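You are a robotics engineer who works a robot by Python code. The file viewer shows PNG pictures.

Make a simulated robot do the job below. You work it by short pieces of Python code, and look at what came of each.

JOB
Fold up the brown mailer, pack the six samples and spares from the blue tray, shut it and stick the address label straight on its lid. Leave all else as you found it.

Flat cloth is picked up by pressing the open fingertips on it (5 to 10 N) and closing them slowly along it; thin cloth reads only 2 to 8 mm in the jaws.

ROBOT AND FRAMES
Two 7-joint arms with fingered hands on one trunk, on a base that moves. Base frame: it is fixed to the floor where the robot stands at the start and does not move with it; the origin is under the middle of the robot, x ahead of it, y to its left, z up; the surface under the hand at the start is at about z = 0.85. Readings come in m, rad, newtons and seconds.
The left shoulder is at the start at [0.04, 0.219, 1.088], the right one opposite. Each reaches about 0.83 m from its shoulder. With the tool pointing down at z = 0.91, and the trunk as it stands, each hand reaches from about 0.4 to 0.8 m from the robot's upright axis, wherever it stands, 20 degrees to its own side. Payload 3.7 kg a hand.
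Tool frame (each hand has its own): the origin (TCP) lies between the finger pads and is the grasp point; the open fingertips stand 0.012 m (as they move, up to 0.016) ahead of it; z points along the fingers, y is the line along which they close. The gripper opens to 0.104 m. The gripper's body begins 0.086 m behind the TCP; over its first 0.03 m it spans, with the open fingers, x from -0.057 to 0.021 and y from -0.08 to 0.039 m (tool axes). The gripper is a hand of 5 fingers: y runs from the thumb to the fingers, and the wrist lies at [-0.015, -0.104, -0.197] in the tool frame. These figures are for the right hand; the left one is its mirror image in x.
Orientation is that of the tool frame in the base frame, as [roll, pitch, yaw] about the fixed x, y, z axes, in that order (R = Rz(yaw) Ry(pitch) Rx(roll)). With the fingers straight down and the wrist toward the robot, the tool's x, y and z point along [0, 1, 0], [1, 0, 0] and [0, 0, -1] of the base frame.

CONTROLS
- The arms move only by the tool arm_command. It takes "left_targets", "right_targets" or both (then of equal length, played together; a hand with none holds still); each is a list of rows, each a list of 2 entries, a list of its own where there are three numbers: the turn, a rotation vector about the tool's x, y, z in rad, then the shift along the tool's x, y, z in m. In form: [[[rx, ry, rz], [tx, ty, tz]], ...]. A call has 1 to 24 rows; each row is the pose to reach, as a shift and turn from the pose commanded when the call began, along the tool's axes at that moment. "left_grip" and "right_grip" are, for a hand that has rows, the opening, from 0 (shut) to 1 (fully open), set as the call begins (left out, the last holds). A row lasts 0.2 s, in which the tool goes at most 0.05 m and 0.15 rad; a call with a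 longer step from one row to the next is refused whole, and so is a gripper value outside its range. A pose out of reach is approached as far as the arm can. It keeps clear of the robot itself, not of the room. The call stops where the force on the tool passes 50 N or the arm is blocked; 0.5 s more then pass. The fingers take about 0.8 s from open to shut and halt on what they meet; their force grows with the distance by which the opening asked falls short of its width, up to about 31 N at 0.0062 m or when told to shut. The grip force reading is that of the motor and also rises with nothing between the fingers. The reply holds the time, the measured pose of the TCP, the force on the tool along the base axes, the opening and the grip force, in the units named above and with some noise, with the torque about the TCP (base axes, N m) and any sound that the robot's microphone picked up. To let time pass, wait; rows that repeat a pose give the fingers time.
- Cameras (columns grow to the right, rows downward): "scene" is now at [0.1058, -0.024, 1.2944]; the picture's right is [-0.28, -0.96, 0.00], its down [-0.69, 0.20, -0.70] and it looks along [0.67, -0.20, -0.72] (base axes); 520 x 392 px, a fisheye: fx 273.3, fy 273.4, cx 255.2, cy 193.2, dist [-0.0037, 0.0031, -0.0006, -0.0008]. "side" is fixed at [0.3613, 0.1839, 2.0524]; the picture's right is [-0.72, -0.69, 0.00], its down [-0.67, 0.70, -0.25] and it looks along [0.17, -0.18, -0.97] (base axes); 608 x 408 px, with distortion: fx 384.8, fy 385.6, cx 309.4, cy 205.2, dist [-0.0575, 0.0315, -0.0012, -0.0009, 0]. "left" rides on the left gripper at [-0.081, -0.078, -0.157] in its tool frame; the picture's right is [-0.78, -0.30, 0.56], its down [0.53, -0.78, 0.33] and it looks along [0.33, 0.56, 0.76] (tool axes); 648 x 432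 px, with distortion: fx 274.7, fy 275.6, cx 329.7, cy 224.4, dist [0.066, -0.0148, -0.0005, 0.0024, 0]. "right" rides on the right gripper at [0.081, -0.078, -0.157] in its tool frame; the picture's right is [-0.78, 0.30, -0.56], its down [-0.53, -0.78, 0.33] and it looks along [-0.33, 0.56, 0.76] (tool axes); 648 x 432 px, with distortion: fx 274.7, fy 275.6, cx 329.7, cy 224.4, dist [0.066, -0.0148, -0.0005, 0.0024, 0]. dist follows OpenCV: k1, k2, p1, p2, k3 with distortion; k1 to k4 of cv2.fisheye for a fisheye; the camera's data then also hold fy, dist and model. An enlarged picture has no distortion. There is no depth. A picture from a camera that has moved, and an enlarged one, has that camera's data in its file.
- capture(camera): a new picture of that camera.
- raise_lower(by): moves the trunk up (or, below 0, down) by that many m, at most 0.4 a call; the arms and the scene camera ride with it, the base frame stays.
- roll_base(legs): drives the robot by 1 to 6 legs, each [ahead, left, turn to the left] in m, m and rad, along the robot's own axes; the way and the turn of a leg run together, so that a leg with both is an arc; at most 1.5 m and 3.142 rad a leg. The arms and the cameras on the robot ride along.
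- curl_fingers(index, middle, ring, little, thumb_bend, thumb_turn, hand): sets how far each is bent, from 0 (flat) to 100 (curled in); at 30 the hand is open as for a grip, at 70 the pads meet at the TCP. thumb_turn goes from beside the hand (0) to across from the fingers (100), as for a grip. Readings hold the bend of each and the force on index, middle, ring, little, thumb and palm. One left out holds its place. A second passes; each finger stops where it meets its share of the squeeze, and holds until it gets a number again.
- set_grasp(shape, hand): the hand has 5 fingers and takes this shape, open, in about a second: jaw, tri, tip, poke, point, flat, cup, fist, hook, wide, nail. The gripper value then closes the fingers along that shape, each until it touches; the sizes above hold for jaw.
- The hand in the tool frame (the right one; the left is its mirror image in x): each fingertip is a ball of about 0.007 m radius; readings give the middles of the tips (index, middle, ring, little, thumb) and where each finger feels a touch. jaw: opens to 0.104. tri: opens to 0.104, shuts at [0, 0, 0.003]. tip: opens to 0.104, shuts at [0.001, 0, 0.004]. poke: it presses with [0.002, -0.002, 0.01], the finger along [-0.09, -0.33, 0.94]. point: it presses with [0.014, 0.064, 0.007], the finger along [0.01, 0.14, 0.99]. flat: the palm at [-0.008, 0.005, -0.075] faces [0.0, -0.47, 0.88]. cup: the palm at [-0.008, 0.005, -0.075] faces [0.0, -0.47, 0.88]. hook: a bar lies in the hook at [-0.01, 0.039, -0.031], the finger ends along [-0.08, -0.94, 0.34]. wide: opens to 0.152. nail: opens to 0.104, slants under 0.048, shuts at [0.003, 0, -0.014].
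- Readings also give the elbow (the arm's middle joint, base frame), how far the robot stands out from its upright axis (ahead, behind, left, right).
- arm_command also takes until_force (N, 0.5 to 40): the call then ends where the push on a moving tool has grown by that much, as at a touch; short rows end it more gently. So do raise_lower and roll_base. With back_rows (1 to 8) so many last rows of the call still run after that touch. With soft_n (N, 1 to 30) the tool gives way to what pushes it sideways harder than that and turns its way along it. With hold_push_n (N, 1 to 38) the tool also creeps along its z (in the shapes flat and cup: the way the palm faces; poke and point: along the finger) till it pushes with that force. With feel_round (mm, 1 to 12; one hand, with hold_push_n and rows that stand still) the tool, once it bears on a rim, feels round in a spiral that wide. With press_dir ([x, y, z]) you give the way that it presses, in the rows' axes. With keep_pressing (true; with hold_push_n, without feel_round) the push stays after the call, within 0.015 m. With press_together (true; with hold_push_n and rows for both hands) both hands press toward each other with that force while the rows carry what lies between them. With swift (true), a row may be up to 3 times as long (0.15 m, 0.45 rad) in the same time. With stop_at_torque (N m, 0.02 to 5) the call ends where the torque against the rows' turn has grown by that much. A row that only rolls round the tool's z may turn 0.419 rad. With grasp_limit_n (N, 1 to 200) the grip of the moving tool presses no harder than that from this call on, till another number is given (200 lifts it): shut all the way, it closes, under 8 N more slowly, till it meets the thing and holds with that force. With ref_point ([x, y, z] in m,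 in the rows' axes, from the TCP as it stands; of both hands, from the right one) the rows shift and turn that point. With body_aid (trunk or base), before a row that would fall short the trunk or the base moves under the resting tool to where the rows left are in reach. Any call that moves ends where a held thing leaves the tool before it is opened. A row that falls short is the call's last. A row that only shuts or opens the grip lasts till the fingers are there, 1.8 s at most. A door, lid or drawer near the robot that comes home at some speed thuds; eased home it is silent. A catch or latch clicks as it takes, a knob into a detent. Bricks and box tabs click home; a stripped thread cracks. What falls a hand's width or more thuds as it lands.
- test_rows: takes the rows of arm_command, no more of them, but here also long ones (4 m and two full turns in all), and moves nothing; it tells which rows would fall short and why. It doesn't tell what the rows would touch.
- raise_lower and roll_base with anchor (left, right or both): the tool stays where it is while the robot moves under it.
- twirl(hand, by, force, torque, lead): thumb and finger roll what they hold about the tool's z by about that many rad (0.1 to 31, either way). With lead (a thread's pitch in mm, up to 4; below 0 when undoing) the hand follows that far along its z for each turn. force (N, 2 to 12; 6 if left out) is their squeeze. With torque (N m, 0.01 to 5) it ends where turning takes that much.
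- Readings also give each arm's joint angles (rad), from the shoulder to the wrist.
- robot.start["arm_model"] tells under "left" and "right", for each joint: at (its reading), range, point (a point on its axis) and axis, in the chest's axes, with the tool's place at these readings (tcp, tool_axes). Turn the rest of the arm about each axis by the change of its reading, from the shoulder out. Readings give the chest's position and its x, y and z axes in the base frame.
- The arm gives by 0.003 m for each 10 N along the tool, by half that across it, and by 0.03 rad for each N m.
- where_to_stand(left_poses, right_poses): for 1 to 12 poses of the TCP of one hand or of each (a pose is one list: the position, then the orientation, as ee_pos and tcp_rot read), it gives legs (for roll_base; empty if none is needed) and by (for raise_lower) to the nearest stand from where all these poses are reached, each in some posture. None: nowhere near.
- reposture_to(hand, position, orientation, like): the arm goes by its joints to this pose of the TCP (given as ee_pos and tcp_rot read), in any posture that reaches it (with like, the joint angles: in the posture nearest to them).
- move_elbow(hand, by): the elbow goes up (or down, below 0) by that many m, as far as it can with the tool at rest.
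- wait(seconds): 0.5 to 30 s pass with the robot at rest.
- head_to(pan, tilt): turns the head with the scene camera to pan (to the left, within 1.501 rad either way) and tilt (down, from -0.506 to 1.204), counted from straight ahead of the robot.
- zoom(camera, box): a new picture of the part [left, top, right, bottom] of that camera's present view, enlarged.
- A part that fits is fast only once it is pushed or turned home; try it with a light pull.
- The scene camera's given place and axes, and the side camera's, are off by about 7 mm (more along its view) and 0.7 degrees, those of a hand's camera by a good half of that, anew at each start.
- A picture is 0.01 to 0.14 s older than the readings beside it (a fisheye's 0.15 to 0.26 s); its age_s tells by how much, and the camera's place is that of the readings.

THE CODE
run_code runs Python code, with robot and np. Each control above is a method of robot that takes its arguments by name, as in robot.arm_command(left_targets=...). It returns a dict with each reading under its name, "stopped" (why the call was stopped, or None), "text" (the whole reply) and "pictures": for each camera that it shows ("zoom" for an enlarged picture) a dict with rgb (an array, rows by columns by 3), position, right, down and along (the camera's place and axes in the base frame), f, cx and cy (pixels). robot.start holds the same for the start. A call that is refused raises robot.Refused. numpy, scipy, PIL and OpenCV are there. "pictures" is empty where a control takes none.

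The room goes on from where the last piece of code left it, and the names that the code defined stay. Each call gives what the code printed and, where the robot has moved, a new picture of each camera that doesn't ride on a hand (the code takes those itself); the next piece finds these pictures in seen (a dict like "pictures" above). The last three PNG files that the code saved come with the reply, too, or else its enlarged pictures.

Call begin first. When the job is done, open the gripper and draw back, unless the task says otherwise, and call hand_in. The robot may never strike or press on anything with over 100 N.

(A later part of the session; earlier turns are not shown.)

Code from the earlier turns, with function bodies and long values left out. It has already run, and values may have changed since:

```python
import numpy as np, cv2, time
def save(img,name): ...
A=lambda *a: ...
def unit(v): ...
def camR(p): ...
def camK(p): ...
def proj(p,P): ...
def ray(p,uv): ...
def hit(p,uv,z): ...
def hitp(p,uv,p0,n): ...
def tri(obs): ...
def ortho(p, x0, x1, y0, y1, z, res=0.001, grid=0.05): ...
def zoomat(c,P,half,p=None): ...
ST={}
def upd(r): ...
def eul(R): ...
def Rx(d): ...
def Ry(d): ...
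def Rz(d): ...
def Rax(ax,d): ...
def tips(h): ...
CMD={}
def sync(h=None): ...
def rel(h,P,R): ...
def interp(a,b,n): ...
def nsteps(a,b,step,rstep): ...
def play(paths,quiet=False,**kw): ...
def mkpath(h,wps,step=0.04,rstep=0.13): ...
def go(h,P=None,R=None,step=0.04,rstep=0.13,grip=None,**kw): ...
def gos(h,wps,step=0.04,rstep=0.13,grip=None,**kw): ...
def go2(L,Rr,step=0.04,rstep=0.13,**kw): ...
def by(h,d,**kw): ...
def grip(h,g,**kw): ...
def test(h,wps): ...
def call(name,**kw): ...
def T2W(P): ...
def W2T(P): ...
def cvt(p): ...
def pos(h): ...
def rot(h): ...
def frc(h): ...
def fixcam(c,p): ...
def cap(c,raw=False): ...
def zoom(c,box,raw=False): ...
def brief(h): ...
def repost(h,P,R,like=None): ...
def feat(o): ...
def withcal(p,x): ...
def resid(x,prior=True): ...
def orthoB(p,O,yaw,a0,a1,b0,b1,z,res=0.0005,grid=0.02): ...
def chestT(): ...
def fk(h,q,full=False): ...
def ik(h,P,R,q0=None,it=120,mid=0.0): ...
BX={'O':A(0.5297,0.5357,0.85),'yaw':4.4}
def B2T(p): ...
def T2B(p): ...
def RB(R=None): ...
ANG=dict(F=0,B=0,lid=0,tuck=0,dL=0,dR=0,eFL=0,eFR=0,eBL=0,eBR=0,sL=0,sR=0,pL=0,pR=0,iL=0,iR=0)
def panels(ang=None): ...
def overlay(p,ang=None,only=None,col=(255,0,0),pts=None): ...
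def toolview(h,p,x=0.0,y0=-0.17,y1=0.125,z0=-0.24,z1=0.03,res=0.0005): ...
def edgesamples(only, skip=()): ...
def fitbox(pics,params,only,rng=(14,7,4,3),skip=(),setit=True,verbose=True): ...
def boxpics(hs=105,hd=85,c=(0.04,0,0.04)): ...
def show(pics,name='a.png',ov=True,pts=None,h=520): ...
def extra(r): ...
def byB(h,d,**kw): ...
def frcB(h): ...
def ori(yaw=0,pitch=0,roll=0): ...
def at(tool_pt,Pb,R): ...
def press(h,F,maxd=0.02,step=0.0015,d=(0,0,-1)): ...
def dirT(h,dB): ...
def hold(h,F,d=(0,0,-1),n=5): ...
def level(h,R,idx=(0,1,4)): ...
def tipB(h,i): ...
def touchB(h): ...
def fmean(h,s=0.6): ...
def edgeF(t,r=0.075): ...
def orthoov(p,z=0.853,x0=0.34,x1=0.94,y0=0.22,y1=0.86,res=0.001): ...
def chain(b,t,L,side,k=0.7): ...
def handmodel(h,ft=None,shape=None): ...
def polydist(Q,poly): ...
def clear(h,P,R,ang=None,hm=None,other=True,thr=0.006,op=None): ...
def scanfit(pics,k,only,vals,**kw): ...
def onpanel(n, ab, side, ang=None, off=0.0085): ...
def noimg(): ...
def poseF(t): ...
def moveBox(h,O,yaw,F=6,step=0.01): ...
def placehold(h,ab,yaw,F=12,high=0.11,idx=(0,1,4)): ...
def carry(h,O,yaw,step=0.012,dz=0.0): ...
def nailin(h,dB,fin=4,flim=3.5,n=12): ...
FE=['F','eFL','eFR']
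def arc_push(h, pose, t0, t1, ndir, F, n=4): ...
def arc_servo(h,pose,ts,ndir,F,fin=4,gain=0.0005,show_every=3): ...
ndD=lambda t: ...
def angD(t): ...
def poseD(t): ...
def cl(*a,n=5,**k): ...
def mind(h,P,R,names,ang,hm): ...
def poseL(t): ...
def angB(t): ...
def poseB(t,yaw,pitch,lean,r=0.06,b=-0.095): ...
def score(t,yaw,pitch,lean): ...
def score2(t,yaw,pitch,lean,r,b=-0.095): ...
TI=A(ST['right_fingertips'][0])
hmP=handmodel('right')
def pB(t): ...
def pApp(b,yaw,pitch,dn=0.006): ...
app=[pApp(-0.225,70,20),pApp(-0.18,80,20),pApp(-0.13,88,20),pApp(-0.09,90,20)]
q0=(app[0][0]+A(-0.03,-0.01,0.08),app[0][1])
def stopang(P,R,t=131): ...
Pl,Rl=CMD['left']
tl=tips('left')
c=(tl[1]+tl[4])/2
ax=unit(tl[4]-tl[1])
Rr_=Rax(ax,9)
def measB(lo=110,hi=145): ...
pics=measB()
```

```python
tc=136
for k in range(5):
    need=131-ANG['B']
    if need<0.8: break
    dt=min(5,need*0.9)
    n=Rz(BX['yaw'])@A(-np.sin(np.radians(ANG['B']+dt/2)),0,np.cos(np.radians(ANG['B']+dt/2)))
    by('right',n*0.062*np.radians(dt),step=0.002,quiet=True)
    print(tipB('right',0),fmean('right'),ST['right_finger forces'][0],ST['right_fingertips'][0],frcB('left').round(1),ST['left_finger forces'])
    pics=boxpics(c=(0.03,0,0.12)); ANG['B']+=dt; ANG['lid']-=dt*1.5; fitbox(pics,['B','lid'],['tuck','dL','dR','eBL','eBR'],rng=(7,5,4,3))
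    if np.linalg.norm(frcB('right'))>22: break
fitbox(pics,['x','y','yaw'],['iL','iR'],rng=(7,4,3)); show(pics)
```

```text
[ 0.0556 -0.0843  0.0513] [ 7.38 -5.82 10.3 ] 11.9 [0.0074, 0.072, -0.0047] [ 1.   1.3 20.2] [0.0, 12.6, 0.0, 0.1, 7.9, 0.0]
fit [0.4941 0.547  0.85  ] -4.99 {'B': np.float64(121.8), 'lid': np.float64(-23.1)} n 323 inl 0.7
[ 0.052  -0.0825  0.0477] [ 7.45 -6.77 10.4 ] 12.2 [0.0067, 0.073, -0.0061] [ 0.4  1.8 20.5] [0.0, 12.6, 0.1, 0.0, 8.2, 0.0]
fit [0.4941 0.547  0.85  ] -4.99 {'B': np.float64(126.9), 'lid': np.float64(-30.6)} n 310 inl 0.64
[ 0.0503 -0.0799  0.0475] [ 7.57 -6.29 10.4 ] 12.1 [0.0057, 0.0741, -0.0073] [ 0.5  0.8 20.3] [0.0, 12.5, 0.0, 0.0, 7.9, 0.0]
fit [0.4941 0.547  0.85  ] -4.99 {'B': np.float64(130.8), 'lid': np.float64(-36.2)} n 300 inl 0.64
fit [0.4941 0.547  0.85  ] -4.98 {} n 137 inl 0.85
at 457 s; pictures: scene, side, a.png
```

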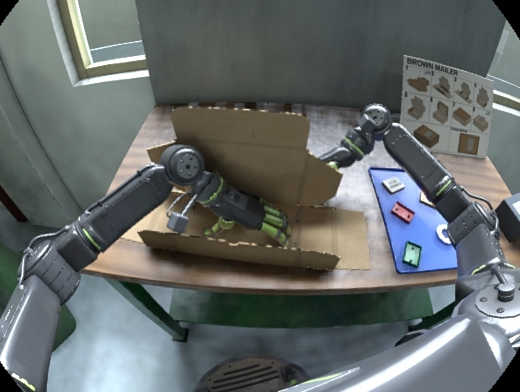

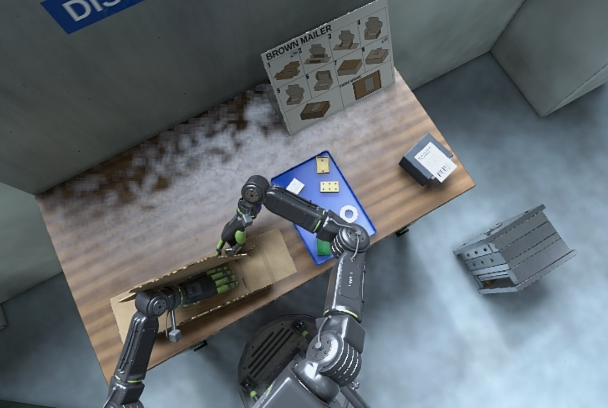

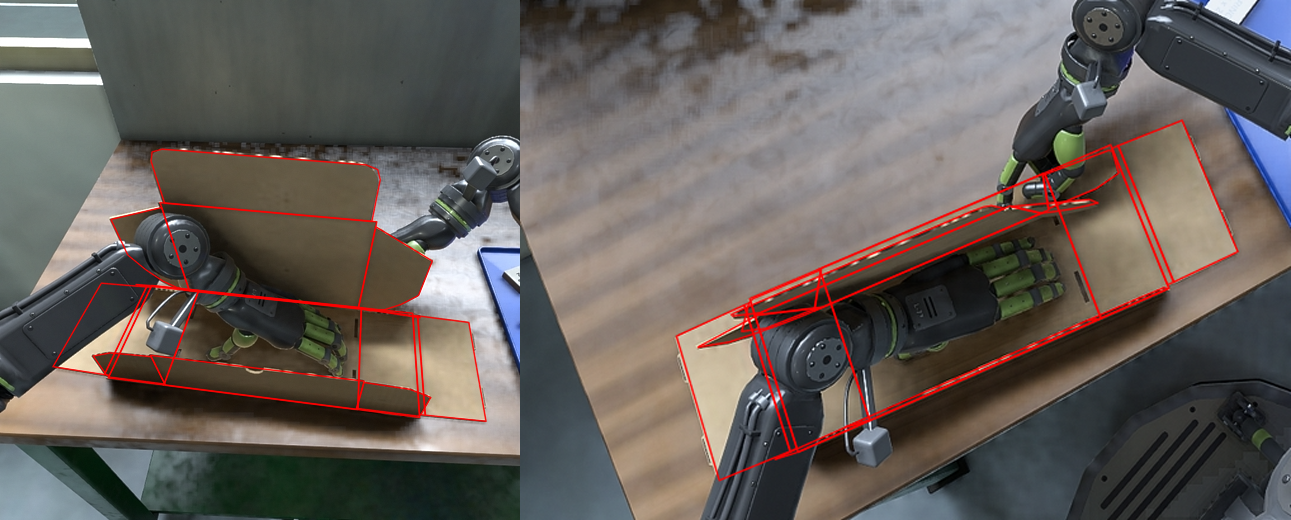

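```python
sync('left'); Pl,Rl=CMD['left']; tl=tips('left'); c=(tl[1]+tl[4])/2; ax=unit(tl[4]-tl[1]); Rr_=Rax(ax,8)
print(cl('left',c+Rr_@(Pl-c),Rr_@Rl,{'lid':-47},n=12,other=False,thr=0.006))
path=[(c+Rax(ax,d)@(Pl-c),Rax(ax,d)@Rl) for d in (1,2,3,4,5,6,7,8,8)]
play({'left':path},hold_push_n=20,keep_pressing=True,press_dir=dirT('left',[0,0,-1]))
print(fmean('right'))
pics=boxpics(c=(0.03,0,0.12)); ANG['lid']-=10; fitbox(pics,['B','lid'],['tuck','dL','dR','eBL','eBR'],rng=(10,7,5,4,3))
gos('right',[pB(t) for t in np.linspace(140,80,13)],quiet=True)
print(brief('right'))
pics=boxpics(c=(0.06,0,0.12)); ANG.update(B=90,lid=-22); fitbox(pics,['x','y','yaw'],['iL','iR'],rng=(7,4,3))
scanfit(pics,'B',['eBL','eBR'],np.arange(70,110,1.0)); scanfit(pics,'lid',['tuck','dL','dR'],np.arange(-60,10,1.0)); fitbox(pics,['B','lid','dR','dL'],['tuck','dL','dR','eBL','eBR'],rng=(5,4,3)); fitbox(pics,['F'],FE,rng=(7,4,3))
show(pics)
```

```text
{'wrist|lid': -16.1, 'wrist|dL': -10.3, 'thumb|floor': -0.5, 'palm|lid': -0.4, 'middle|floor': 0.1, 'ring|floor': 1.0, 'wrist|tuck': 1.8, 'thumb|table': 2.5, 'littleP|lid': 2.9, 'index|floor': 3.0, 'middle|table': 3.1, 'littleP|B': 3.2}
L p=[0.4589 0.5365 0.8456] f=[-6.1  2.1 21.1] gap=0.1509 gf=0.1 ff=[0.0, 8.3, 0.0, 1.3, 6.2, 10.4]
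[ 7.1  -5.94  9.3 ]
fit [0.4941 0.547  0.85  ] -4.98 {'B': np.float64(132.4), 'lid': np.float64(-45.9)} n 293 inl 0.66
R p=[0.5774 0.3895 0.8955] f=[-0.4 -0.1 -0.4] gap=0.0347 gf=0.0 ff=[0.1, 0.1, 0.1, 0.0, 0.0, 0.0]
fit [0.4941 0.5468 0.85  ] -5.0 {} n 141 inl 0.85
scan B 103.0 0.81 median 0.584
scan lid -27.0 0.968 median 0.455
fit [0.4941 0.5468 0.85  ] -5.0 {'B': np.float64(100.6), 'lid': np.float64(-23.6), 'dR': np.float64(17.8), 'dL': np.float64(5.4)} n 323 inl 0.7
fit [0.4941 0.5468 0.85  ] -5.0 {'F': np.float64(88.0)} n 180 inl 0.55
at 463 s; pictures: scene, side, a.png
```

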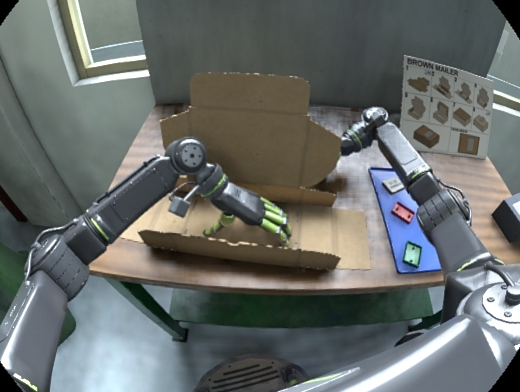

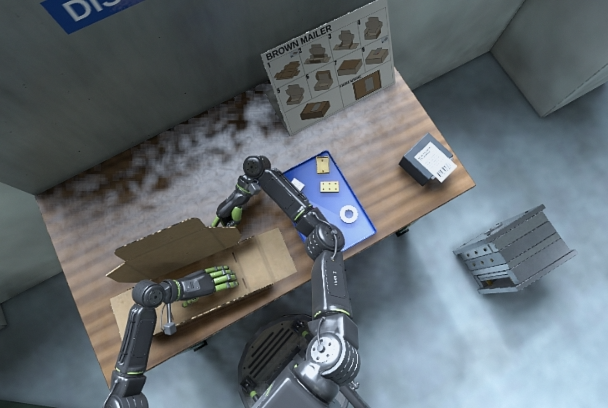

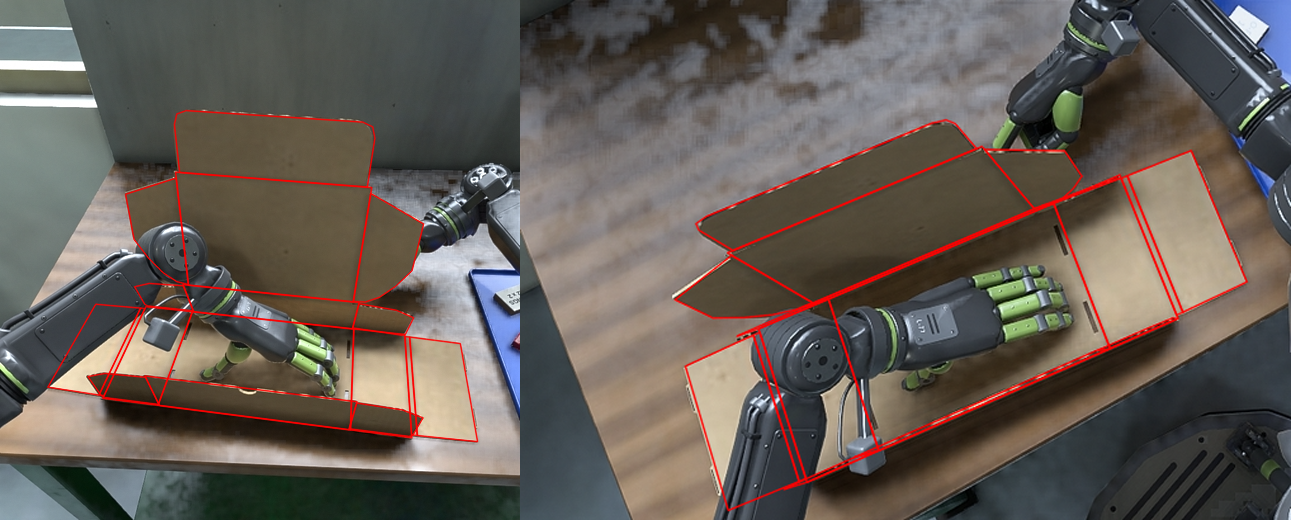

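```python
P,R=CMD['right']
gos('right',[(P+Rz(BX['yaw'])@A(0.0,-0.14,0.0),app[0][1]),q0],step=0.025)
sync('left'); Pl,Rl=CMD['left']; Rr_=Rax(ax,-12)
by('left',[0,0,0.012],step=0.004,quiet=True)
placehold('left',(-0.025,0.0),-85,F=12,high=0.02)
gB=dict(ANG)
def pD(B,dR,lid,ab=(0.24,-0.171),off=0.0085):
    R=ori(5,65); return at(TI,onpanel('dR',ab,1,{'B':B,'dR':dR,'lid':lid},off=off),R),R
qa=pD(gB['B'],gB['dR'],gB['lid'],off=0.03)
print(cl('right',*qa,hm=hmP,thr=0.012),test('right',[(A(0.52,0.2,1.1),ori(30,30)),qa,pD(55,-10,-32)]).split('\n')[0])
gos('right',[(A(0.52,0.2,1.1),ori(30,30)),(qa[0]+A(-0.02,-0.06,0.02),qa[1]),qa])
def measAll(B=None):
    pics=boxpics(c=(0.08,0,0.11)); fitbox(pics,['x','y','yaw'],['iL','iR'],rng=(7,4,3),verbose=False)
    if B is not None:
        ANG['B']=B; scanfit(pics,'B',['eBL','eBR','tuck','dL'],np.arange(B-20,B+20,1.0)); scanfit(pics,'dR',['dR'],np.arange(-40,40,1.0))
    fitbox(pics,['B','lid','dR','dL'],['tuck','dL','dR','eBL','eBR'],rng=(10,7,5,4,3)); return pics
gos('right',[pD(np.interp(s,[0,1],[100,70]),np.interp(s,[0,1],[17,-5]),np.interp(s,[0,1],[-24,-30])) for s in np.linspace(0,1,12)],quiet=True)
print(fmean('right'),ST['right_finger forces']); ANG['lid']=-28
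pics=measAll(70); show(pics)
```

```text
R p=[0.5507 0.2449 0.9639] f=[ 0.5 -0.6 -0.4] gap=0.0347 gf=0.0 ff=[0.0, 0.0, 0.1, 0.1, 0.0, 0.0]
{'thumb|floor': 0.5, 'index|floor': 1.0, 'middle|floor': 1.0, 'thumb|table': 3.5, 'index|table': 4.0, 'middle|table': 4.0, 'ring|floor': 6.1}
  ! off left 0.0127 0.032
L p=[0.4704 0.5481 0.8445] f=[-0.   2.1 12.5] gap=0.1515 gf=0.1 ff=[0.5, 6.1, 0.0, 0.0, 6.5, 0.0]
{} right hand would fall short: row 2, 3 (row 2: joint 4 at its end (1 is at the shoulder); short by 0.183 m and 0.628 rad; another posture of the arm reaches the last pose; with body_aid the robot looks for a place from which the rows are in reach)
  > right hand out of reach, approached as far as the arm can: row 12 (row 12: joint 4 at its end (1 is at the shoulder); short by 0.024 m and 0.105 rad)
R p=[0.513  0.2235 1.0761] f=[ 0.2 -0.2  0.2] gap=0.0347 gf=0.1 ff=[0.0, 0.0, 0.1, 0.0, 0.0, 0.0]
  > right hand out of reach, approached as far as the arm can: row 1 (row 1: joint 4 at its end (1 is at the shoulder); short by 0.036 m and 0.122 rad)
[ 0.58 -0.62 -0.4 ] [0.0, 0.0, 0.0, 0.0, 0.0, 0.0]
scan B 74.0 0.531 median 0.393
scan dR -21.0 0.2 median 0.182
fit [0.494  0.5471 0.85  ] -4.99 {'B': np.float64(73.3), 'lid': np.float64(-28.1), 'dR': np.float64(-13.8), 'dL': np.float64(6.5)} n 132 inl 0.77
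at 475 s; pictures: scene, side, a.png
```

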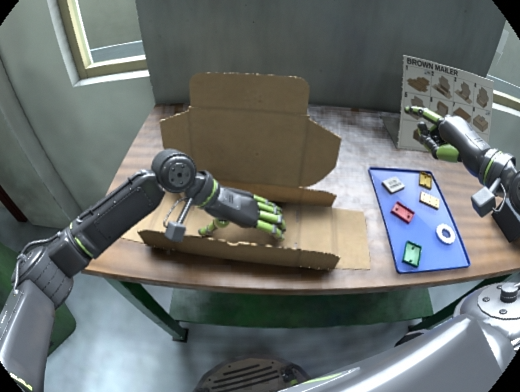

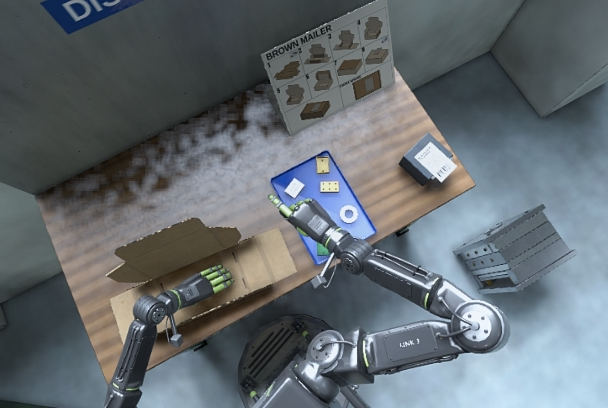

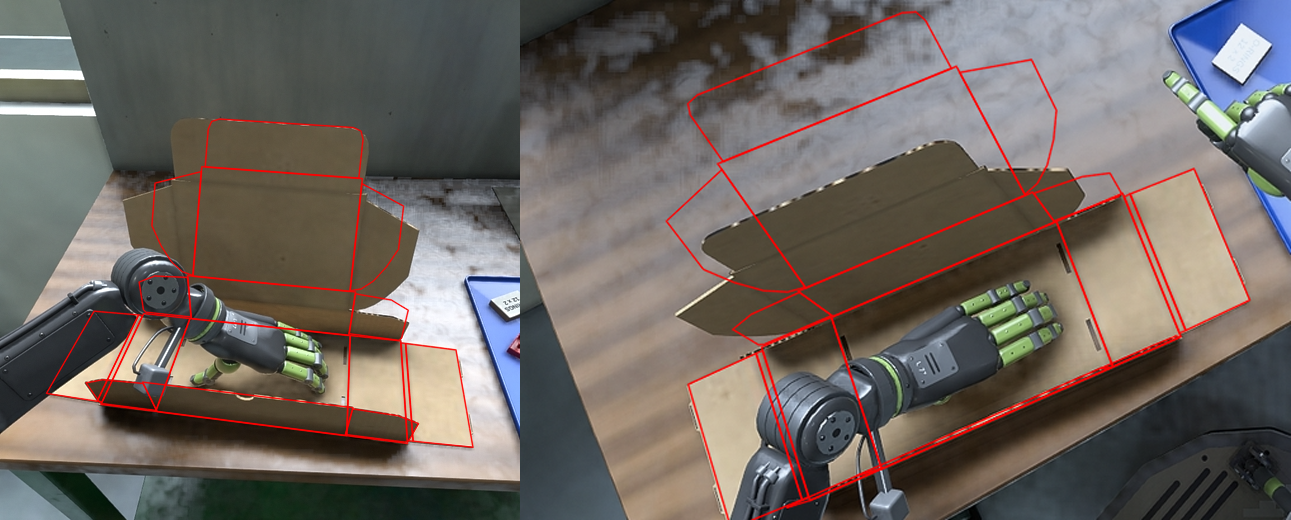

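```python
lib9=r'''
class Short(Exception): pass
def reach(h,wps):
    wps=list(wps)
    if len(wps)>12: wps=[wps[i] for i in np.unique(np.linspace(0,len(wps)-1,12).astype(int))]
    t=test(h,wps).split('\n')[0]
    return t.startswith('every'),t
def sg(h,wps,**kw):
    wps=[(A(P) if P is not None else CMD[h][0],R if R is not None else CMD[h][1]) for P,R in wps]
    ok,t=reach(h,wps)
    if not ok: raise Short(t)
    r=gos(h,wps,**kw)
    if 'out of reach' in r['text'] or (r['stopped'] and 'until_force' not in kw): raise Short('stopped')
    return r
def cl(*a,n=5,**k):
    d=clear(*a,**k); return dict(list(d.items())[:n])
def pathclear(h,wps,ang=None,hm=None,step=0.015,thr=0.006,skip=()):
    worst={}; hm=hm or handmodel(h)
    for P,R in mkpath(h,wps,step,0.1):
        for k,v in clear(h,P,R,ang,hm=hm,thr=thr).items():
            if k not in skip: worst[k]=min(v,worst.get(k,99))
    return dict(sorted(worst.items(),key=lambda kv:kv[1])[:6])
'''
open('/workdir/lib9.py','w').write(lib9); exec(lib9)
ANG.update(B=100.6,lid=-23.6,dR=17.8,dL=3); pics=measAll(); gB=dict(ANG)
def pD(B,dR,lid,ab=(0.24,-0.171),off=0.0085):
    R=ori(25,22); return at(TI,onpanel('dR',ab,1,{'B':B,'dR':dR,'lid':lid},off=off),R),R
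qa=pD(gB['B'],gB['dR'],gB['lid'],off=0.03)
w=[(qa[0]+A(0.0,-0.07,0.04),qa[1]),qa]
print(pathclear('right',w),cl('right',*pD(100,17,-24),{'B':100,'dR':17,'lid':-24}),cl('right',*pD(60,-10,-32),{'B':60,'dR':-10,'lid':-32}))
sg('right',w)
sg('right',[pD(np.interp(s,[0,1],[100,70]),np.interp(s,[0,1],[17,-5]),np.interp(s,[0,1],[-24,-30])) for s in np.linspace(0,1,12)],quiet=True)
print(fmean('right'),ST['right_finger forces']); ANG['lid']=-28
pics=measAll(70); show(pics)
```

```text
fit [0.494  0.5471 0.85  ] -4.99 {'B': np.float64(100.8), 'lid': np.float64(-23.9), 'dR': np.float64(17.9), 'dL': np.float64(4.9)} n 314 inl 0.75
{} {'index|dR': -6.3, 'indexM|dR': -2.9} {'index|dR': 2.9}
Traceback (most recent call last):
  File "code65", line 32, in <module>
    sg('right',w)
    ~~^^^^^^^^^^^
Short: right hand would fall short: row 1, 2 (row 1: joint 4 at its end (1 is at the shoulder); short by 0.082 m and 0.262 rad; the last pose is in reach with the trunk moved by -0.2 m; with body_aid the robot looks for a place from which the rows are in reach)
at 475 s; pictures: scene, side, 749_zoom.png, 751_zoom.png
```

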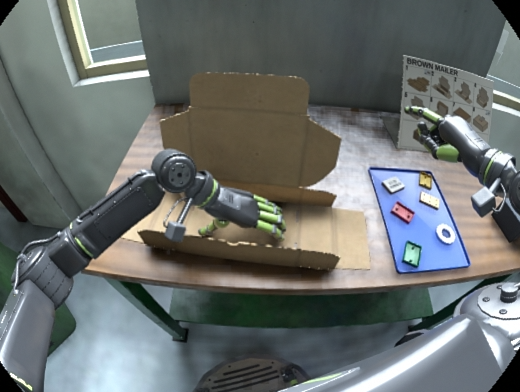

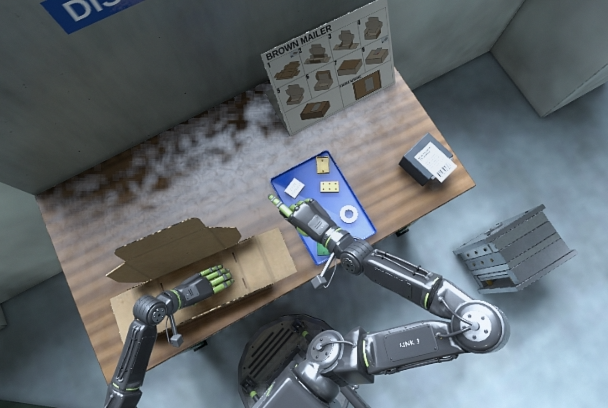

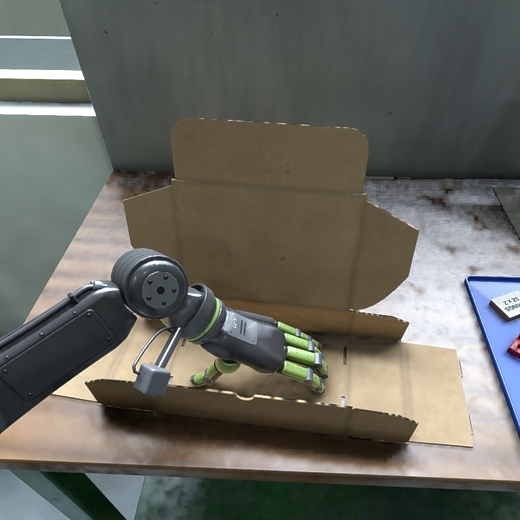

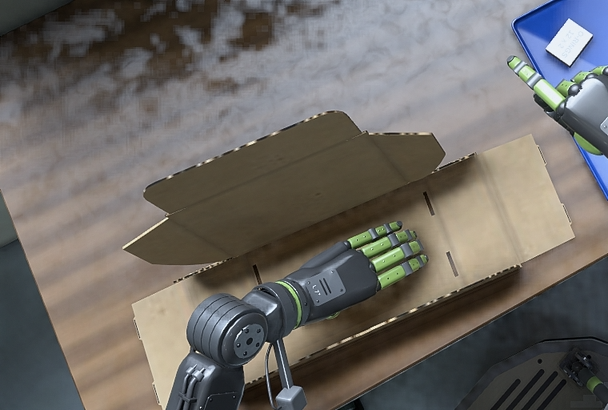

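```python
sync('left'); by('left',[0,0,0.02],step=0.005,quiet=True)
sg('right',[(A(0.55,0.20,1.08),ori(50,10))])
call('roll_base',legs=[[0,0,np.radians(-20)],[-0.01,0.04,0]],anchor='left'); sync()
call('head_to',pan=0.0,tilt=0.85); call('wait',seconds=0.5)
print(ST['robot x, y, heading'],W2T(ST['chest position']),pos('right'),pos('left'))
pics=measAll()
placehold('left',(-0.025,0.03),-85,F=12,high=0.02)
gB=dict(ANG)
def pD(B,dR,lid,ab=(0.24,-0.170),off=0.0085):
    R=ori(35,42); return at(TI,onpanel('dR',ab,1,{'B':B,'dR':dR,'lid':lid},off=off),R),R
qa=pD(gB['B'],gB['dR'],gB['lid'],off=0.03)
w=[(qa[0]+A(0.0,-0.08,0.03),qa[1]),qa]
print(pathclear('right',w),cl('right',*pD(100,17,-24),{'B':100,'dR':17,'lid':-24}),cl('right',*pD(60,-10,-32),{'B':60,'dR':-10,'lid':-32}),reach('right',w)); show(pics)
```

```text
R p=[0.5522 0.1988 1.078 ] f=[0.2 0.7 0.2] gap=0.0347 gf=0.1 ff=[0.1, 0.0, 0.0, 0.0, 0.1, 0.1]
[0.1979, 0.4944, -0.31] [0.0428 0.5313 1.1567] [0.4115 0.0847 1.0786] [0.4711 0.5483 0.8572]
fit [0.4941 0.5471 0.85  ] -5.0 {'B': np.float64(100.8), 'lid': np.float64(-23.9), 'dR': np.float64(17.8), 'dL': np.float64(4.9)} n 320 inl 0.74
{'thumb|floor': 0.5, 'index|floor': 1.0, 'middle|floor': 1.0, 'thumb|table': 3.5, 'index|table': 4.0, 'middle|table': 4.0, 'ring|floor': 5.3, 'thumb|sL': 6.2}
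L p=[0.4691 0.5791 0.845 ] f=[ 0.5  0.6 11.1] gap=0.1517 gf=0.2 ff=[0.5, 6.2, 0.0, 0.0, 4.4, 0.0]
{} {'index|dR': -7.8, 'indexM|dR': 2.0} {} (True, 'every row is in reach')
at 488 s; pictures: scene, side, a.png
```

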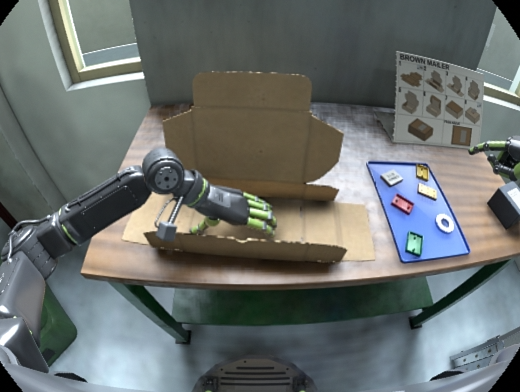

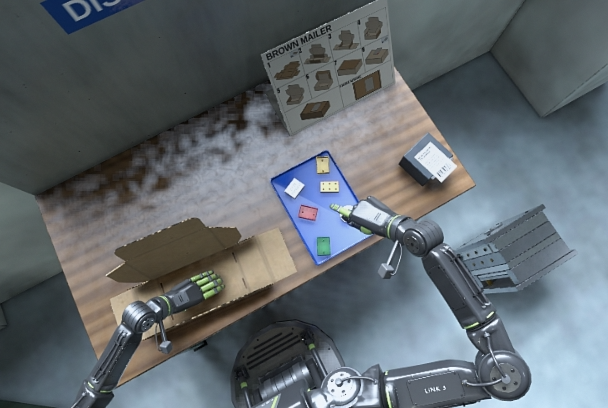

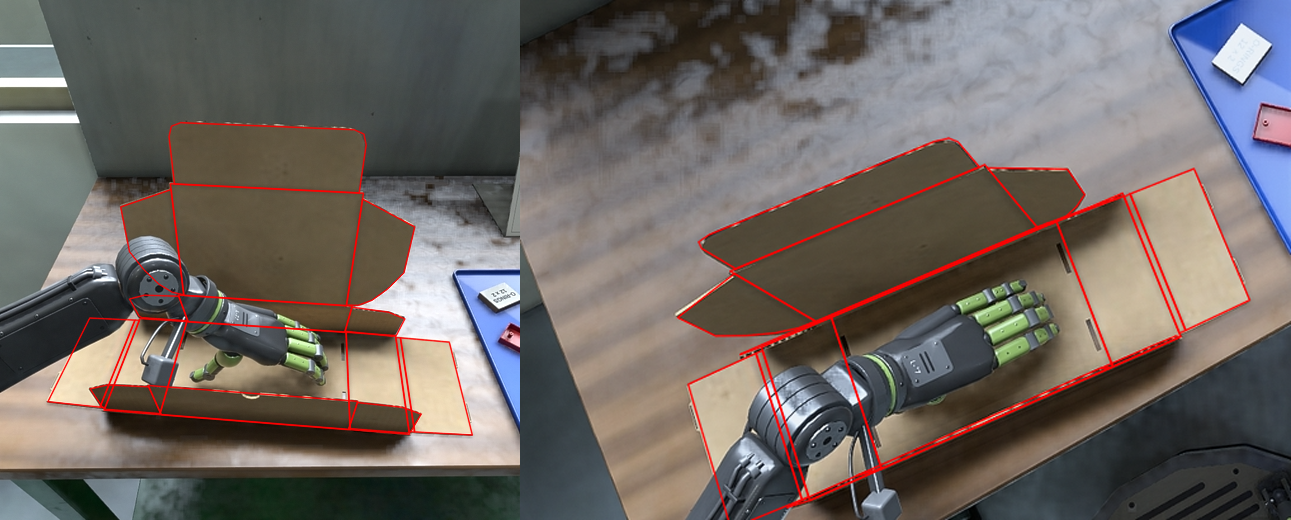

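```python
print(ST['right_fingertips'][0])
def pointer(h):
    call('set_grasp',shape='point',hand=h); call('curl_fingers',hand=h,thumb_turn=100,thumb_bend=100); call('wait',seconds=0.6)
    return A(ST[h+'_fingertips'][0])
TI=pointer('right'); hmP=handmodel('right'); print(TI)
qa=pD(gB['B'],gB['dR'],gB['lid'],off=0.03)
w=[(qa[0]+A(0.0,-0.08,0.03),qa[1]),qa]; print(pathclear('right',w))
sg('right',w)
def pDs(s): return pD(100-32*s,np.interp(s,[0,1,2],[17,-5,-14]),np.interp(s,[0,1,2],[-24,-30,-32]))
sg('right',[pDs(s) for s in np.linspace(0,1,12)],quiet=True)
print(fmean('right'),ST['right_finger forces']); ANG['lid']=-28
pics=measAll(68); show(pics)
```

```text
[0.0046, 0.0734, -0.0055]
[ 0.0145  0.0616 -0.0004]
{}
R p=[0.4906 0.3507 0.9764] f=[ 0.2 -1.   0.7] gap=0.0306 gf=0.0 ff=[0.0, 0.1, 0.1, 0.1, 0.0, 0.0]
[-0.81  0.64  0.6 ] [0.4, 0.0, 0.1, 0.0, 0.0, 0.0]
scan B 63.0 0.928 median 0.46
scan dR 13.0 0.989 median 0.825
fit [0.4941 0.5469 0.85  ] -4.93 {'B': np.float64(61.0), 'lid': np.float64(-25.3), 'dR': np.float64(10.5), 'dL': np.float64(5.3)} n 333 inl 0.86
at 499 s; pictures: scene, side, a.png
```

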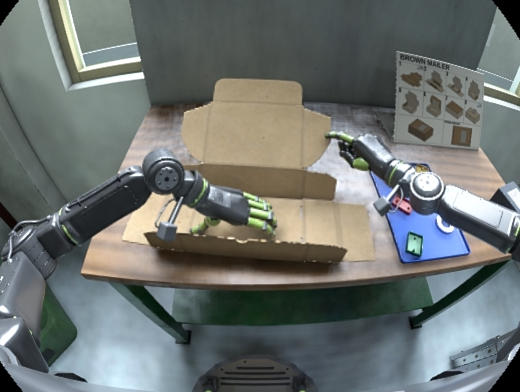

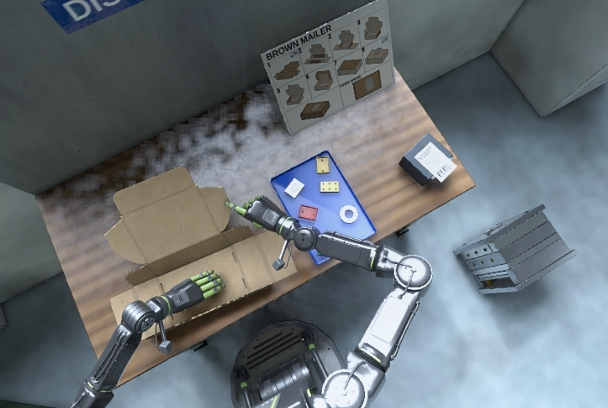

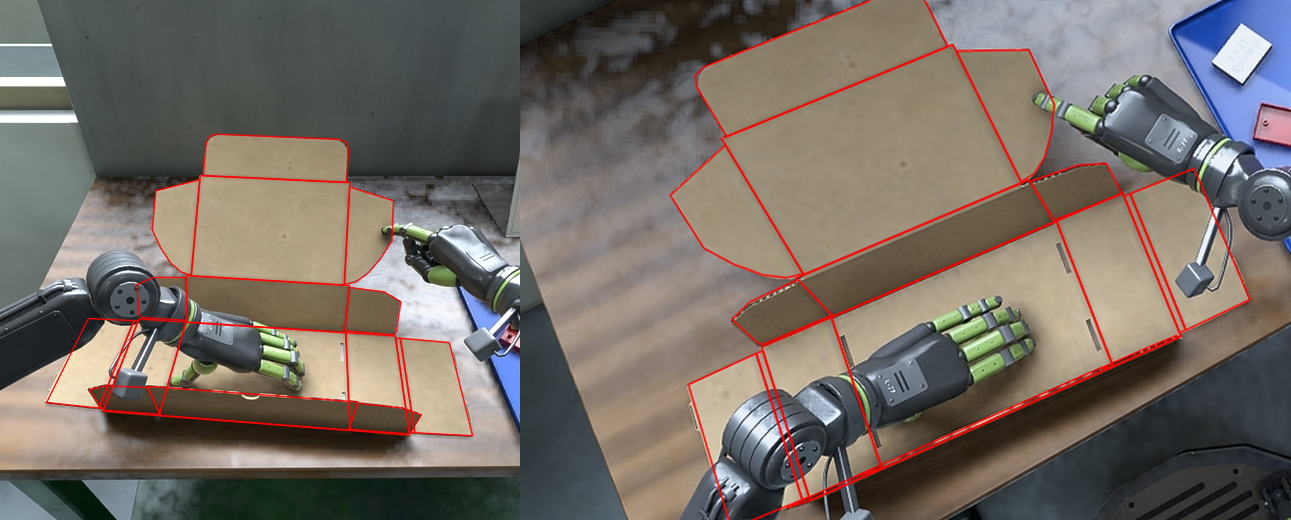

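```python
sg('right',[pDs(s) for s in np.linspace(1,0,8)],quiet=True)
print(fmean('right',1.0),ST['right_finger forces'])
pics=measAll(78); show(pics)
```

```text
[-0.45  0.57  0.6 ] [0.0, 0.0, 0.0, 0.1, 0.0, 0.0]
scan B 66.0 0.935 median 0.47
scan dR 14.0 0.967 median 0.554
fit [0.4943 0.5492 0.85  ] -4.9 {'B': np.float64(66.2), 'lid': np.float64(-24.7), 'dR': np.float64(8.3), 'dL': np.float64(1.0)} n 337 inl 0.69
at 502 s; pictures: scene, side, a.png
```

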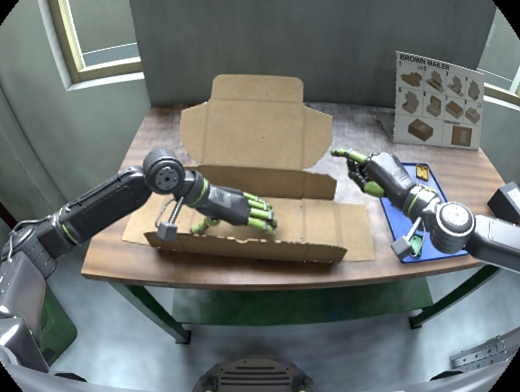

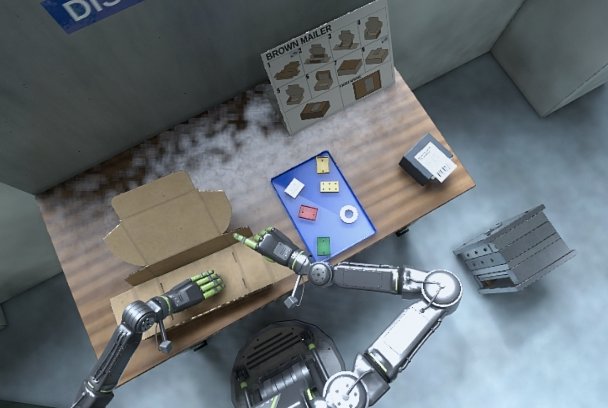

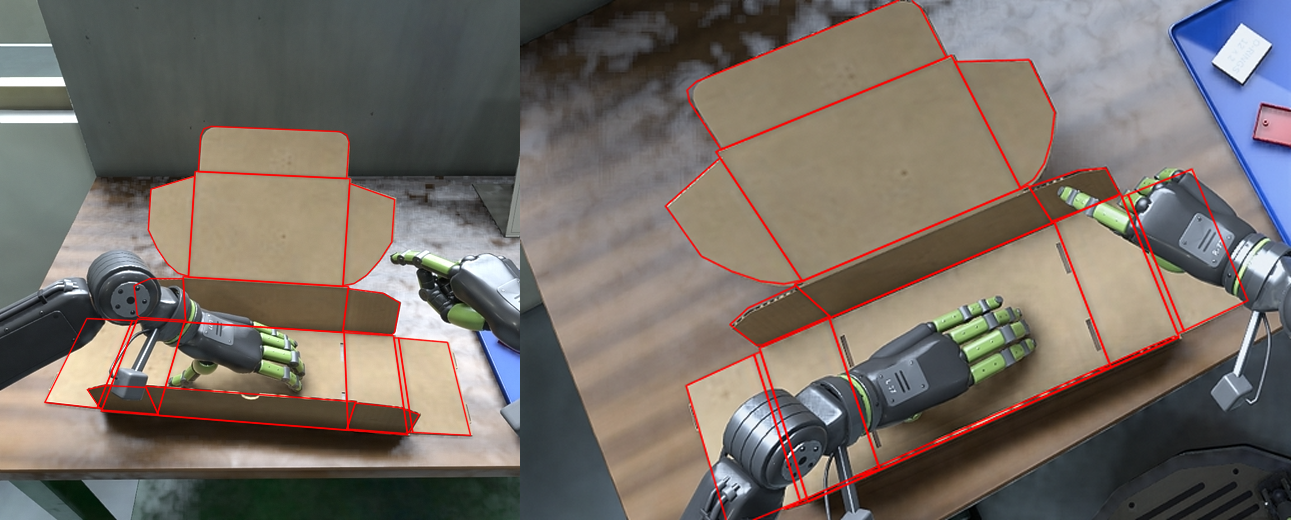

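```python
sg('right',[(A(0.50,0.17,1.08),ori(50,10))])
sync('left'); by('left',[0,0,0.02],step=0.005,quiet=True)
call('roll_base',legs=[[0.01,-0.04,0],[0,0,np.radians(22)]],anchor='left'); sync()
call('head_to',pan=-0.32,tilt=0.85); call('wait',seconds=0.5)
print(ST['robot x, y, heading'],W2T(ST['chest position']),pos('right'),pos('left'))
pics=measAll(); fitbox(pics,['x','y','yaw'],['iL','iR'],rng=(7,4,3)); noimg()
def angB(t): return {'B':t}
for t,r in ((66,0.06),(90,0.06),(120,0.06)):
    out=[]
    for yaw in (75,90,105,120):
        for pitch in (0,15,30,45):
            for lean in (30,40,50,60,70):
                m,e=score2(t,yaw,pitch,lean,r)
                if e is not None: out.append((round(e,3),-m[0],yaw,pitch,lean,m[1]))
    out.sort(); print(t,r,len(out))
    for o in out[:5]: print('   ',o)
```

```text
Traceback (most recent call last):
  File "code69", line 2, in <module>
    sg('right',[(A(0.50,0.17,1.08),ori(50,10))])
    ~~^^^^^^^^^^^^^^^^^^^^^^^^^^^^^^^^^^^^^^^^^^
Short: right hand would fall short: row 1 (row 1: joint 3, 5 at its end (1 is at the shoulder); short by 0.167 m and 0.506 rad; another posture of the arm reaches the last pose; with body_aid the robot looks for a place from which the rows are in reach)
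at 502 s; pictures: scene, side
```

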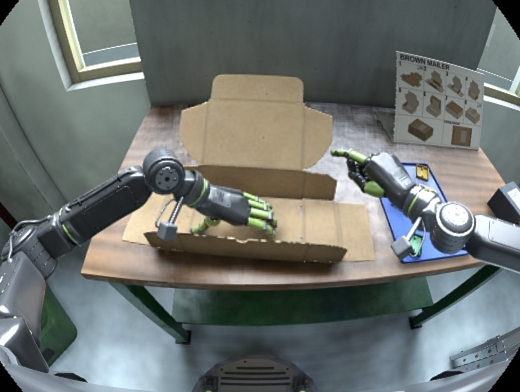

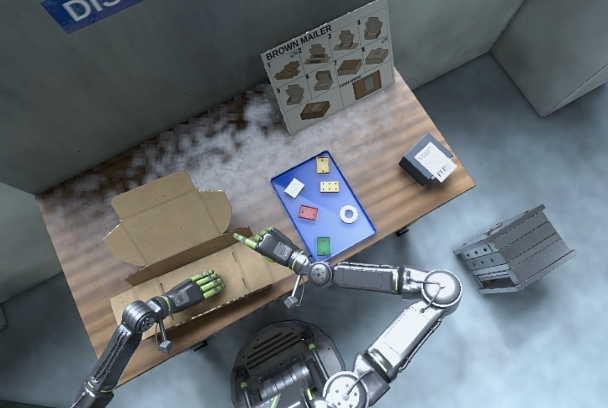

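```python
print(ST['right_joint angles'],W2T(ST['right_elbow']),ST['left_joint angles'],W2T(ST['left_elbow']))
QNOM=[1.4,1.1,-1.0,1.9,1.4,-1.5,0.3]
q,e=ik('right',*CMD['right'],q0=QNOM,mid=0.1); print(q,e)
q,e=ik('right',A(0.50,0.17,1.08),ori(50,10),q0=QNOM,mid=0.1); print(q,e)
print(reach('right',[(CMD['right'][0]+A(0.02,-0.1,0.10),CMD['right'][1])]))
```

```text
[1.297, 1.353, -1.702, 2.269, 2.709, 0.426, -1.353] [0.1635 0.0077 1.1313] [0.942, 0.644, -1.122, 1.806, 1.403, -1.117, -0.635] [0.3019 0.925  1.0071]
[ 0.4166  1.2554 -0.7222  2.2604  0.0678 -0.3755  1.1388] 2.4813152716069165e-05
[ 1.1445  1.3747 -0.7515  1.7187  1.9149 -1.2428 -0.4697] 1.6752471481667345e-05
(False, 'right hand would fall short: row 1 (row 1: joint 3, 5 at its end (1 is at the shoulder); short by 0.057 m and 0.0 rad; another posture of the arm reaches the last pose; with body_aid the robot looks for a place from which the rows are in reach)')
at 502 s; pictures: scene, side
```

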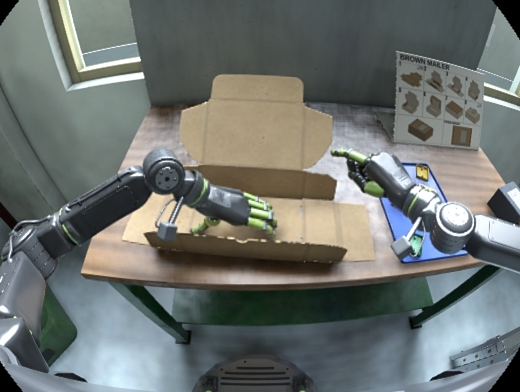

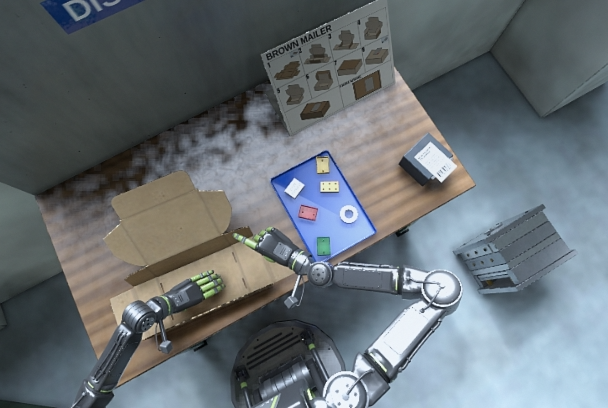

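```python
lib10=r'''
QNOM=[1.4,1.1,-1.0,1.9,1.4,-1.5,0.3]
def jointpath(h,q1,n=12):
    q0=A(ST[h+'_joint angles']); hm=handmodel(h); worst={}; low=9; ps=[]
    for s in np.linspace(0,1,n):
        P,R=fk(h,q0+(A(q1)-q0)*s); ps.append(P); low=min(low,((P+hm[1]@R.T)[:,2]-hm[2]).min())
        for k,v in clear(h,P,R,hm=hm,thr=0.025).items(): worst[k]=min(v,worst.get(k,99))
    ps=np.array(ps)
    return dict(sorted(worst.items(),key=lambda kv:kv[1])[:4]),round(low,3),ps.min(0),ps.max(0)
def srepost(h,P,R,q0=None,force=False):
    q,e=ik(h,P,R,q0=q0 if q0 is not None else QNOM,mid=0.1)
    if e>0.002: raise Short('no ik')
    w=jointpath(h,q); print(q,w)
    if (w[0] or w[1]<0.92) and not force: raise Short('joint path near things')
    return repost(h,P,R,like=q)
def pointer(h):
    call('set_grasp',shape='point',hand=h); call('curl_fingers',hand=h,thumb_turn=100,thumb_bend=100); call('wait',seconds=0.6)
    return A(ST[h+'_fingertips'][0])
'''
open('/workdir/lib10.py','w').write(lib10); exec(lib10)
srepost('right',A(0.50,0.17,1.08),ori(50,10))
```

```text
[ 1.1445  1.3747 -0.7515  1.7187  1.9149 -1.2428 -0.4697] ({}, np.float64(0.989), array([0.5   , 0.17  , 0.9747]), array([0.5247, 0.3526, 1.08  ]))
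R p=[0.4998 0.1696 1.08  ] f=[-0.1  0.2  0.4] gap=0.0304 gf=0.0 ff=[0.0, 0.1, 0.0, 0.1, 0.0, 0.0] [1.213, 1.381, -0.801, 1.714, 1.93, -1.255, -0.461]
at 505 s; pictures: scene, side
```

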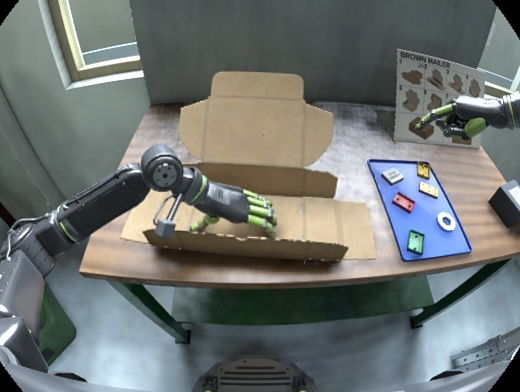

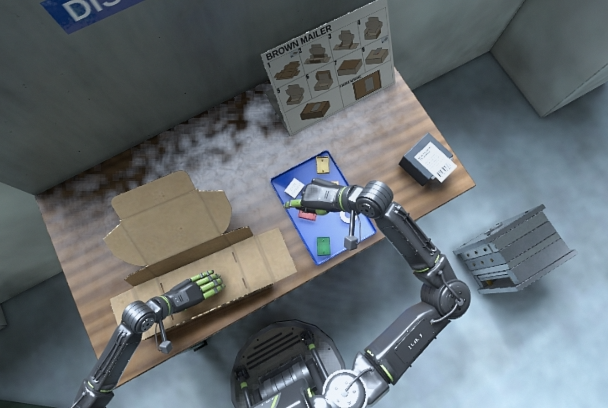

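```python
sync('left'); by('left',[0,0,0.02],step=0.005,quiet=True)
call('roll_base',legs=[[0.01,-0.04,0],[0,0,np.radians(22)]],anchor='left'); sync()
call('head_to',pan=-0.32,tilt=0.85); call('wait',seconds=0.5)
print(ST['robot x, y, heading'],W2T(ST['chest position']),pos('right'),pos('left'))
pics=measAll(); fitbox(pics,['x','y','yaw'],['iL','iR'],rng=(7,4,3)); noimg()
def angB(t): return {'B':t}
for t,r in ((66,0.06),(90,0.06),(120,0.06)):
    out=[]
    for yaw in (75,90,105,120):
        for pitch in (0,15,30,45):
            for lean in (30,40,50,60,70):
                m,e=score2(t,yaw,pitch,lean,r)
                if e is not None: out.append((round(e,3),-m[0],yaw,pitch,lean,m[1]))
    out.sort(); print(t,r,len(out))
    for o in out[:5]: print('   ',o)
```

```text
[0.1976, 0.4535, 0.074] [0.0531 0.4901 1.1502] [0.6148 0.3299 1.0798] [0.4703 0.582  0.8598]
fit [0.4941 0.5471 0.85  ] -5.0 {'B': np.float64(66.5), 'lid': np.float64(-24.8), 'dR': np.float64(13.6), 'dL': np.float64(6.2)} n 334 inl 0.83
fit [0.4941 0.5471 0.85  ] -5.0 {} n 162 inl 0.83
66 0.06 22
    (0.0, -13.2, 90, 15, 60, 'littleP|table')
    (0.0, -8.2, 75, 15, 70, 'thumbM|dR')
    (0.0, -7.1, 90, 0, 50, 'indexP|lid')
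    (0.0, -7.1, 90, 15, 50, 'indexP|lid')
    (0.0, -6.9, 75, 0, 60, 'thumb|dR')
90 0.06 45
    (0.0, -20, 75, 0, 60, '')
    (0.0, -20, 75, 0, 70, '')
    (0.0, -20, 90, 0, 50, '')
    (0.0, -20, 90, 0, 60, '')
    (0.0, -19.8, 105, 15, 50, 'littleM|table')
120 0.06 47
    (0.0, -20, 75, 0, 30, '')
    (0.0, -20, 75, 0, 40, '')
    (0.0, -20, 75, 0, 50, '')
    (0.0, -20, 75, 0, 60, '')
    (0.0, -20, 75, 0, 70, '')
at 512 s; pictures: scene, side, a.png
```

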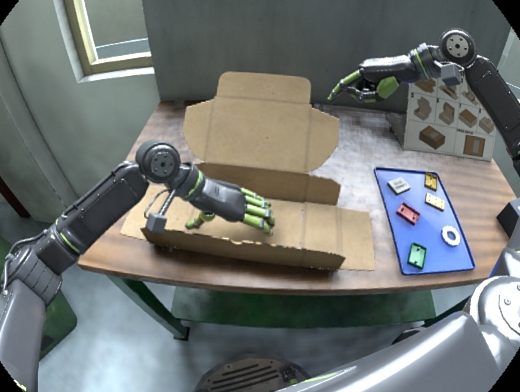

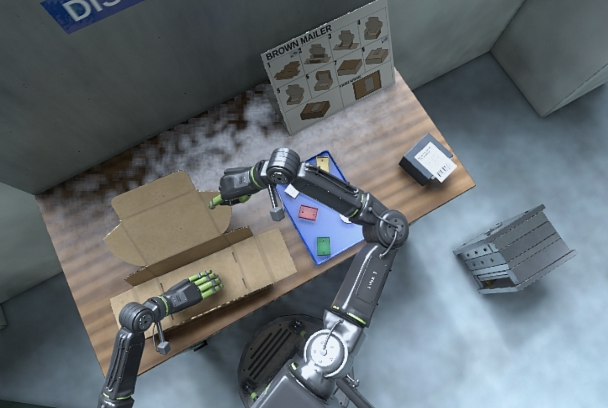

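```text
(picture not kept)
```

```python
placehold('left',(-0.028,-0.005),-87,F=18,high=0.02)
def pB(t): return poseB(t,np.interp(t,[66,90,125],[90,85,76]),np.interp(t,[66,90,125],[15,8,0]),np.interp(t,[66,90,125],[56,52,48]),r=0.061,b=-0.09)
def pApp(b,yaw,pitch,dn=0.006):
    P,R=poseB(66,yaw,pitch,56,r=0.061,b=b); return P+Rz(BX['yaw'])@A(np.sin(np.radians(66)),0,-np.cos(np.radians(66)))*dn,R
app=[pApp(-0.228,72,15),pApp(-0.18,82,15),pApp(-0.13,88,15),pApp(-0.09,90,15)]
q0=(app[0][0]+A(-0.03,-0.02,0.08),app[0][1]); q00=(A(0.58,0.22,1.08),ori(70,10))
print(pathclear('right',[q00,q0]+app,thr=0.012))
sg('right',[q00,q0],quiet=True); sg('right',app,step=0.015)
for t0,t1 in ((66,95),(95,122)):
    sg('right',[pB(t) for t in np.linspace(t0,t1,9)[1:]],quiet=True)
    print(t1,tipB('right',0),fmean('right'),ST['right_finger forces'],ST['right_fingertips'][0],frcB('left').round(1))
pics=measAll(118)
for k in range(3):
    need=121-ANG['B']
    if need<0.8: break
    n=Rz(BX['yaw'])@A(-np.sin(np.radians(ANG['B'])),0,np.cos(np.radians(ANG['B'])))
    by('right',n*0.062*np.radians(min(need,5)),step=0.002,quiet=True); ANG['B']+=min(need,5); pics=measAll()
sg('right',[pB(t) for t in np.linspace(120,76,10)],quiet=True); print(fmean('right',1.0))
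pics=measAll(88); show(pics)
```

```text
{'thumb|floor': 0.5, 'index|floor': 1.0, 'middle|floor': 1.0, 'thumb|table': 3.5, 'index|table': 4.0, 'middle|table': 4.0, 'ring|floor': 7.2}
L p=[0.4669 0.5428 0.8441] f=[-0.6  3.2 18. ] gap=0.1520 gf=0.1 ff=[1.6, 9.2, 0.0, 0.0, 7.1, 0.0]
{'index|B': 7.4, 'index|eBR': 7.7}
R p=[0.5926 0.3898 0.8787] f=[-0.4  0.5 -0.5] gap=0.0304 gf=0.1 ff=[0.1, 0.0, 0.1, 0.0, 0.0, 0.0]
95 [ 0.0825 -0.0895  0.0618] [0.32 0.02 0.  ] [0.8, 0.0, 0.0, 0.1, 0.0, 0.0] [0.014, 0.0633, -0.0001] [-0.4  0.8 17.6]
122 [ 0.0585 -0.0876  0.0577] [ 2.98 -0.39  0.6 ] [2.6, 0.0, 0.1, 0.0, 0.0, 0.1] [0.013, 0.0637, -0.0015] [-0.8  0.6 18.2]
scan B 119.0 0.787 median 0.47
scan dR 18.0 0.883 median 0.634
fit [0.4918 0.5471 0.85  ] -4.45 {'B': np.float64(120.2), 'lid': np.float64(-26.0), 'dR': np.float64(11.6), 'dL': np.float64(0.6)} n 301 inl 0.72
[-0.18 -1.69  0.6 ]
scan B 85.0 0.943 median 0.503
scan dR 15.0 0.958 median 0.715
fit [0.494 0.547 0.85 ] -4.97 {'B': np.float64(82.7), 'lid': np.float64(-22.9), 'dR': np.float64(11.8), 'dL': np.float64(6.0)} n 333 inl 0.68
at 532 s; pictures: scene, side, a.png
```

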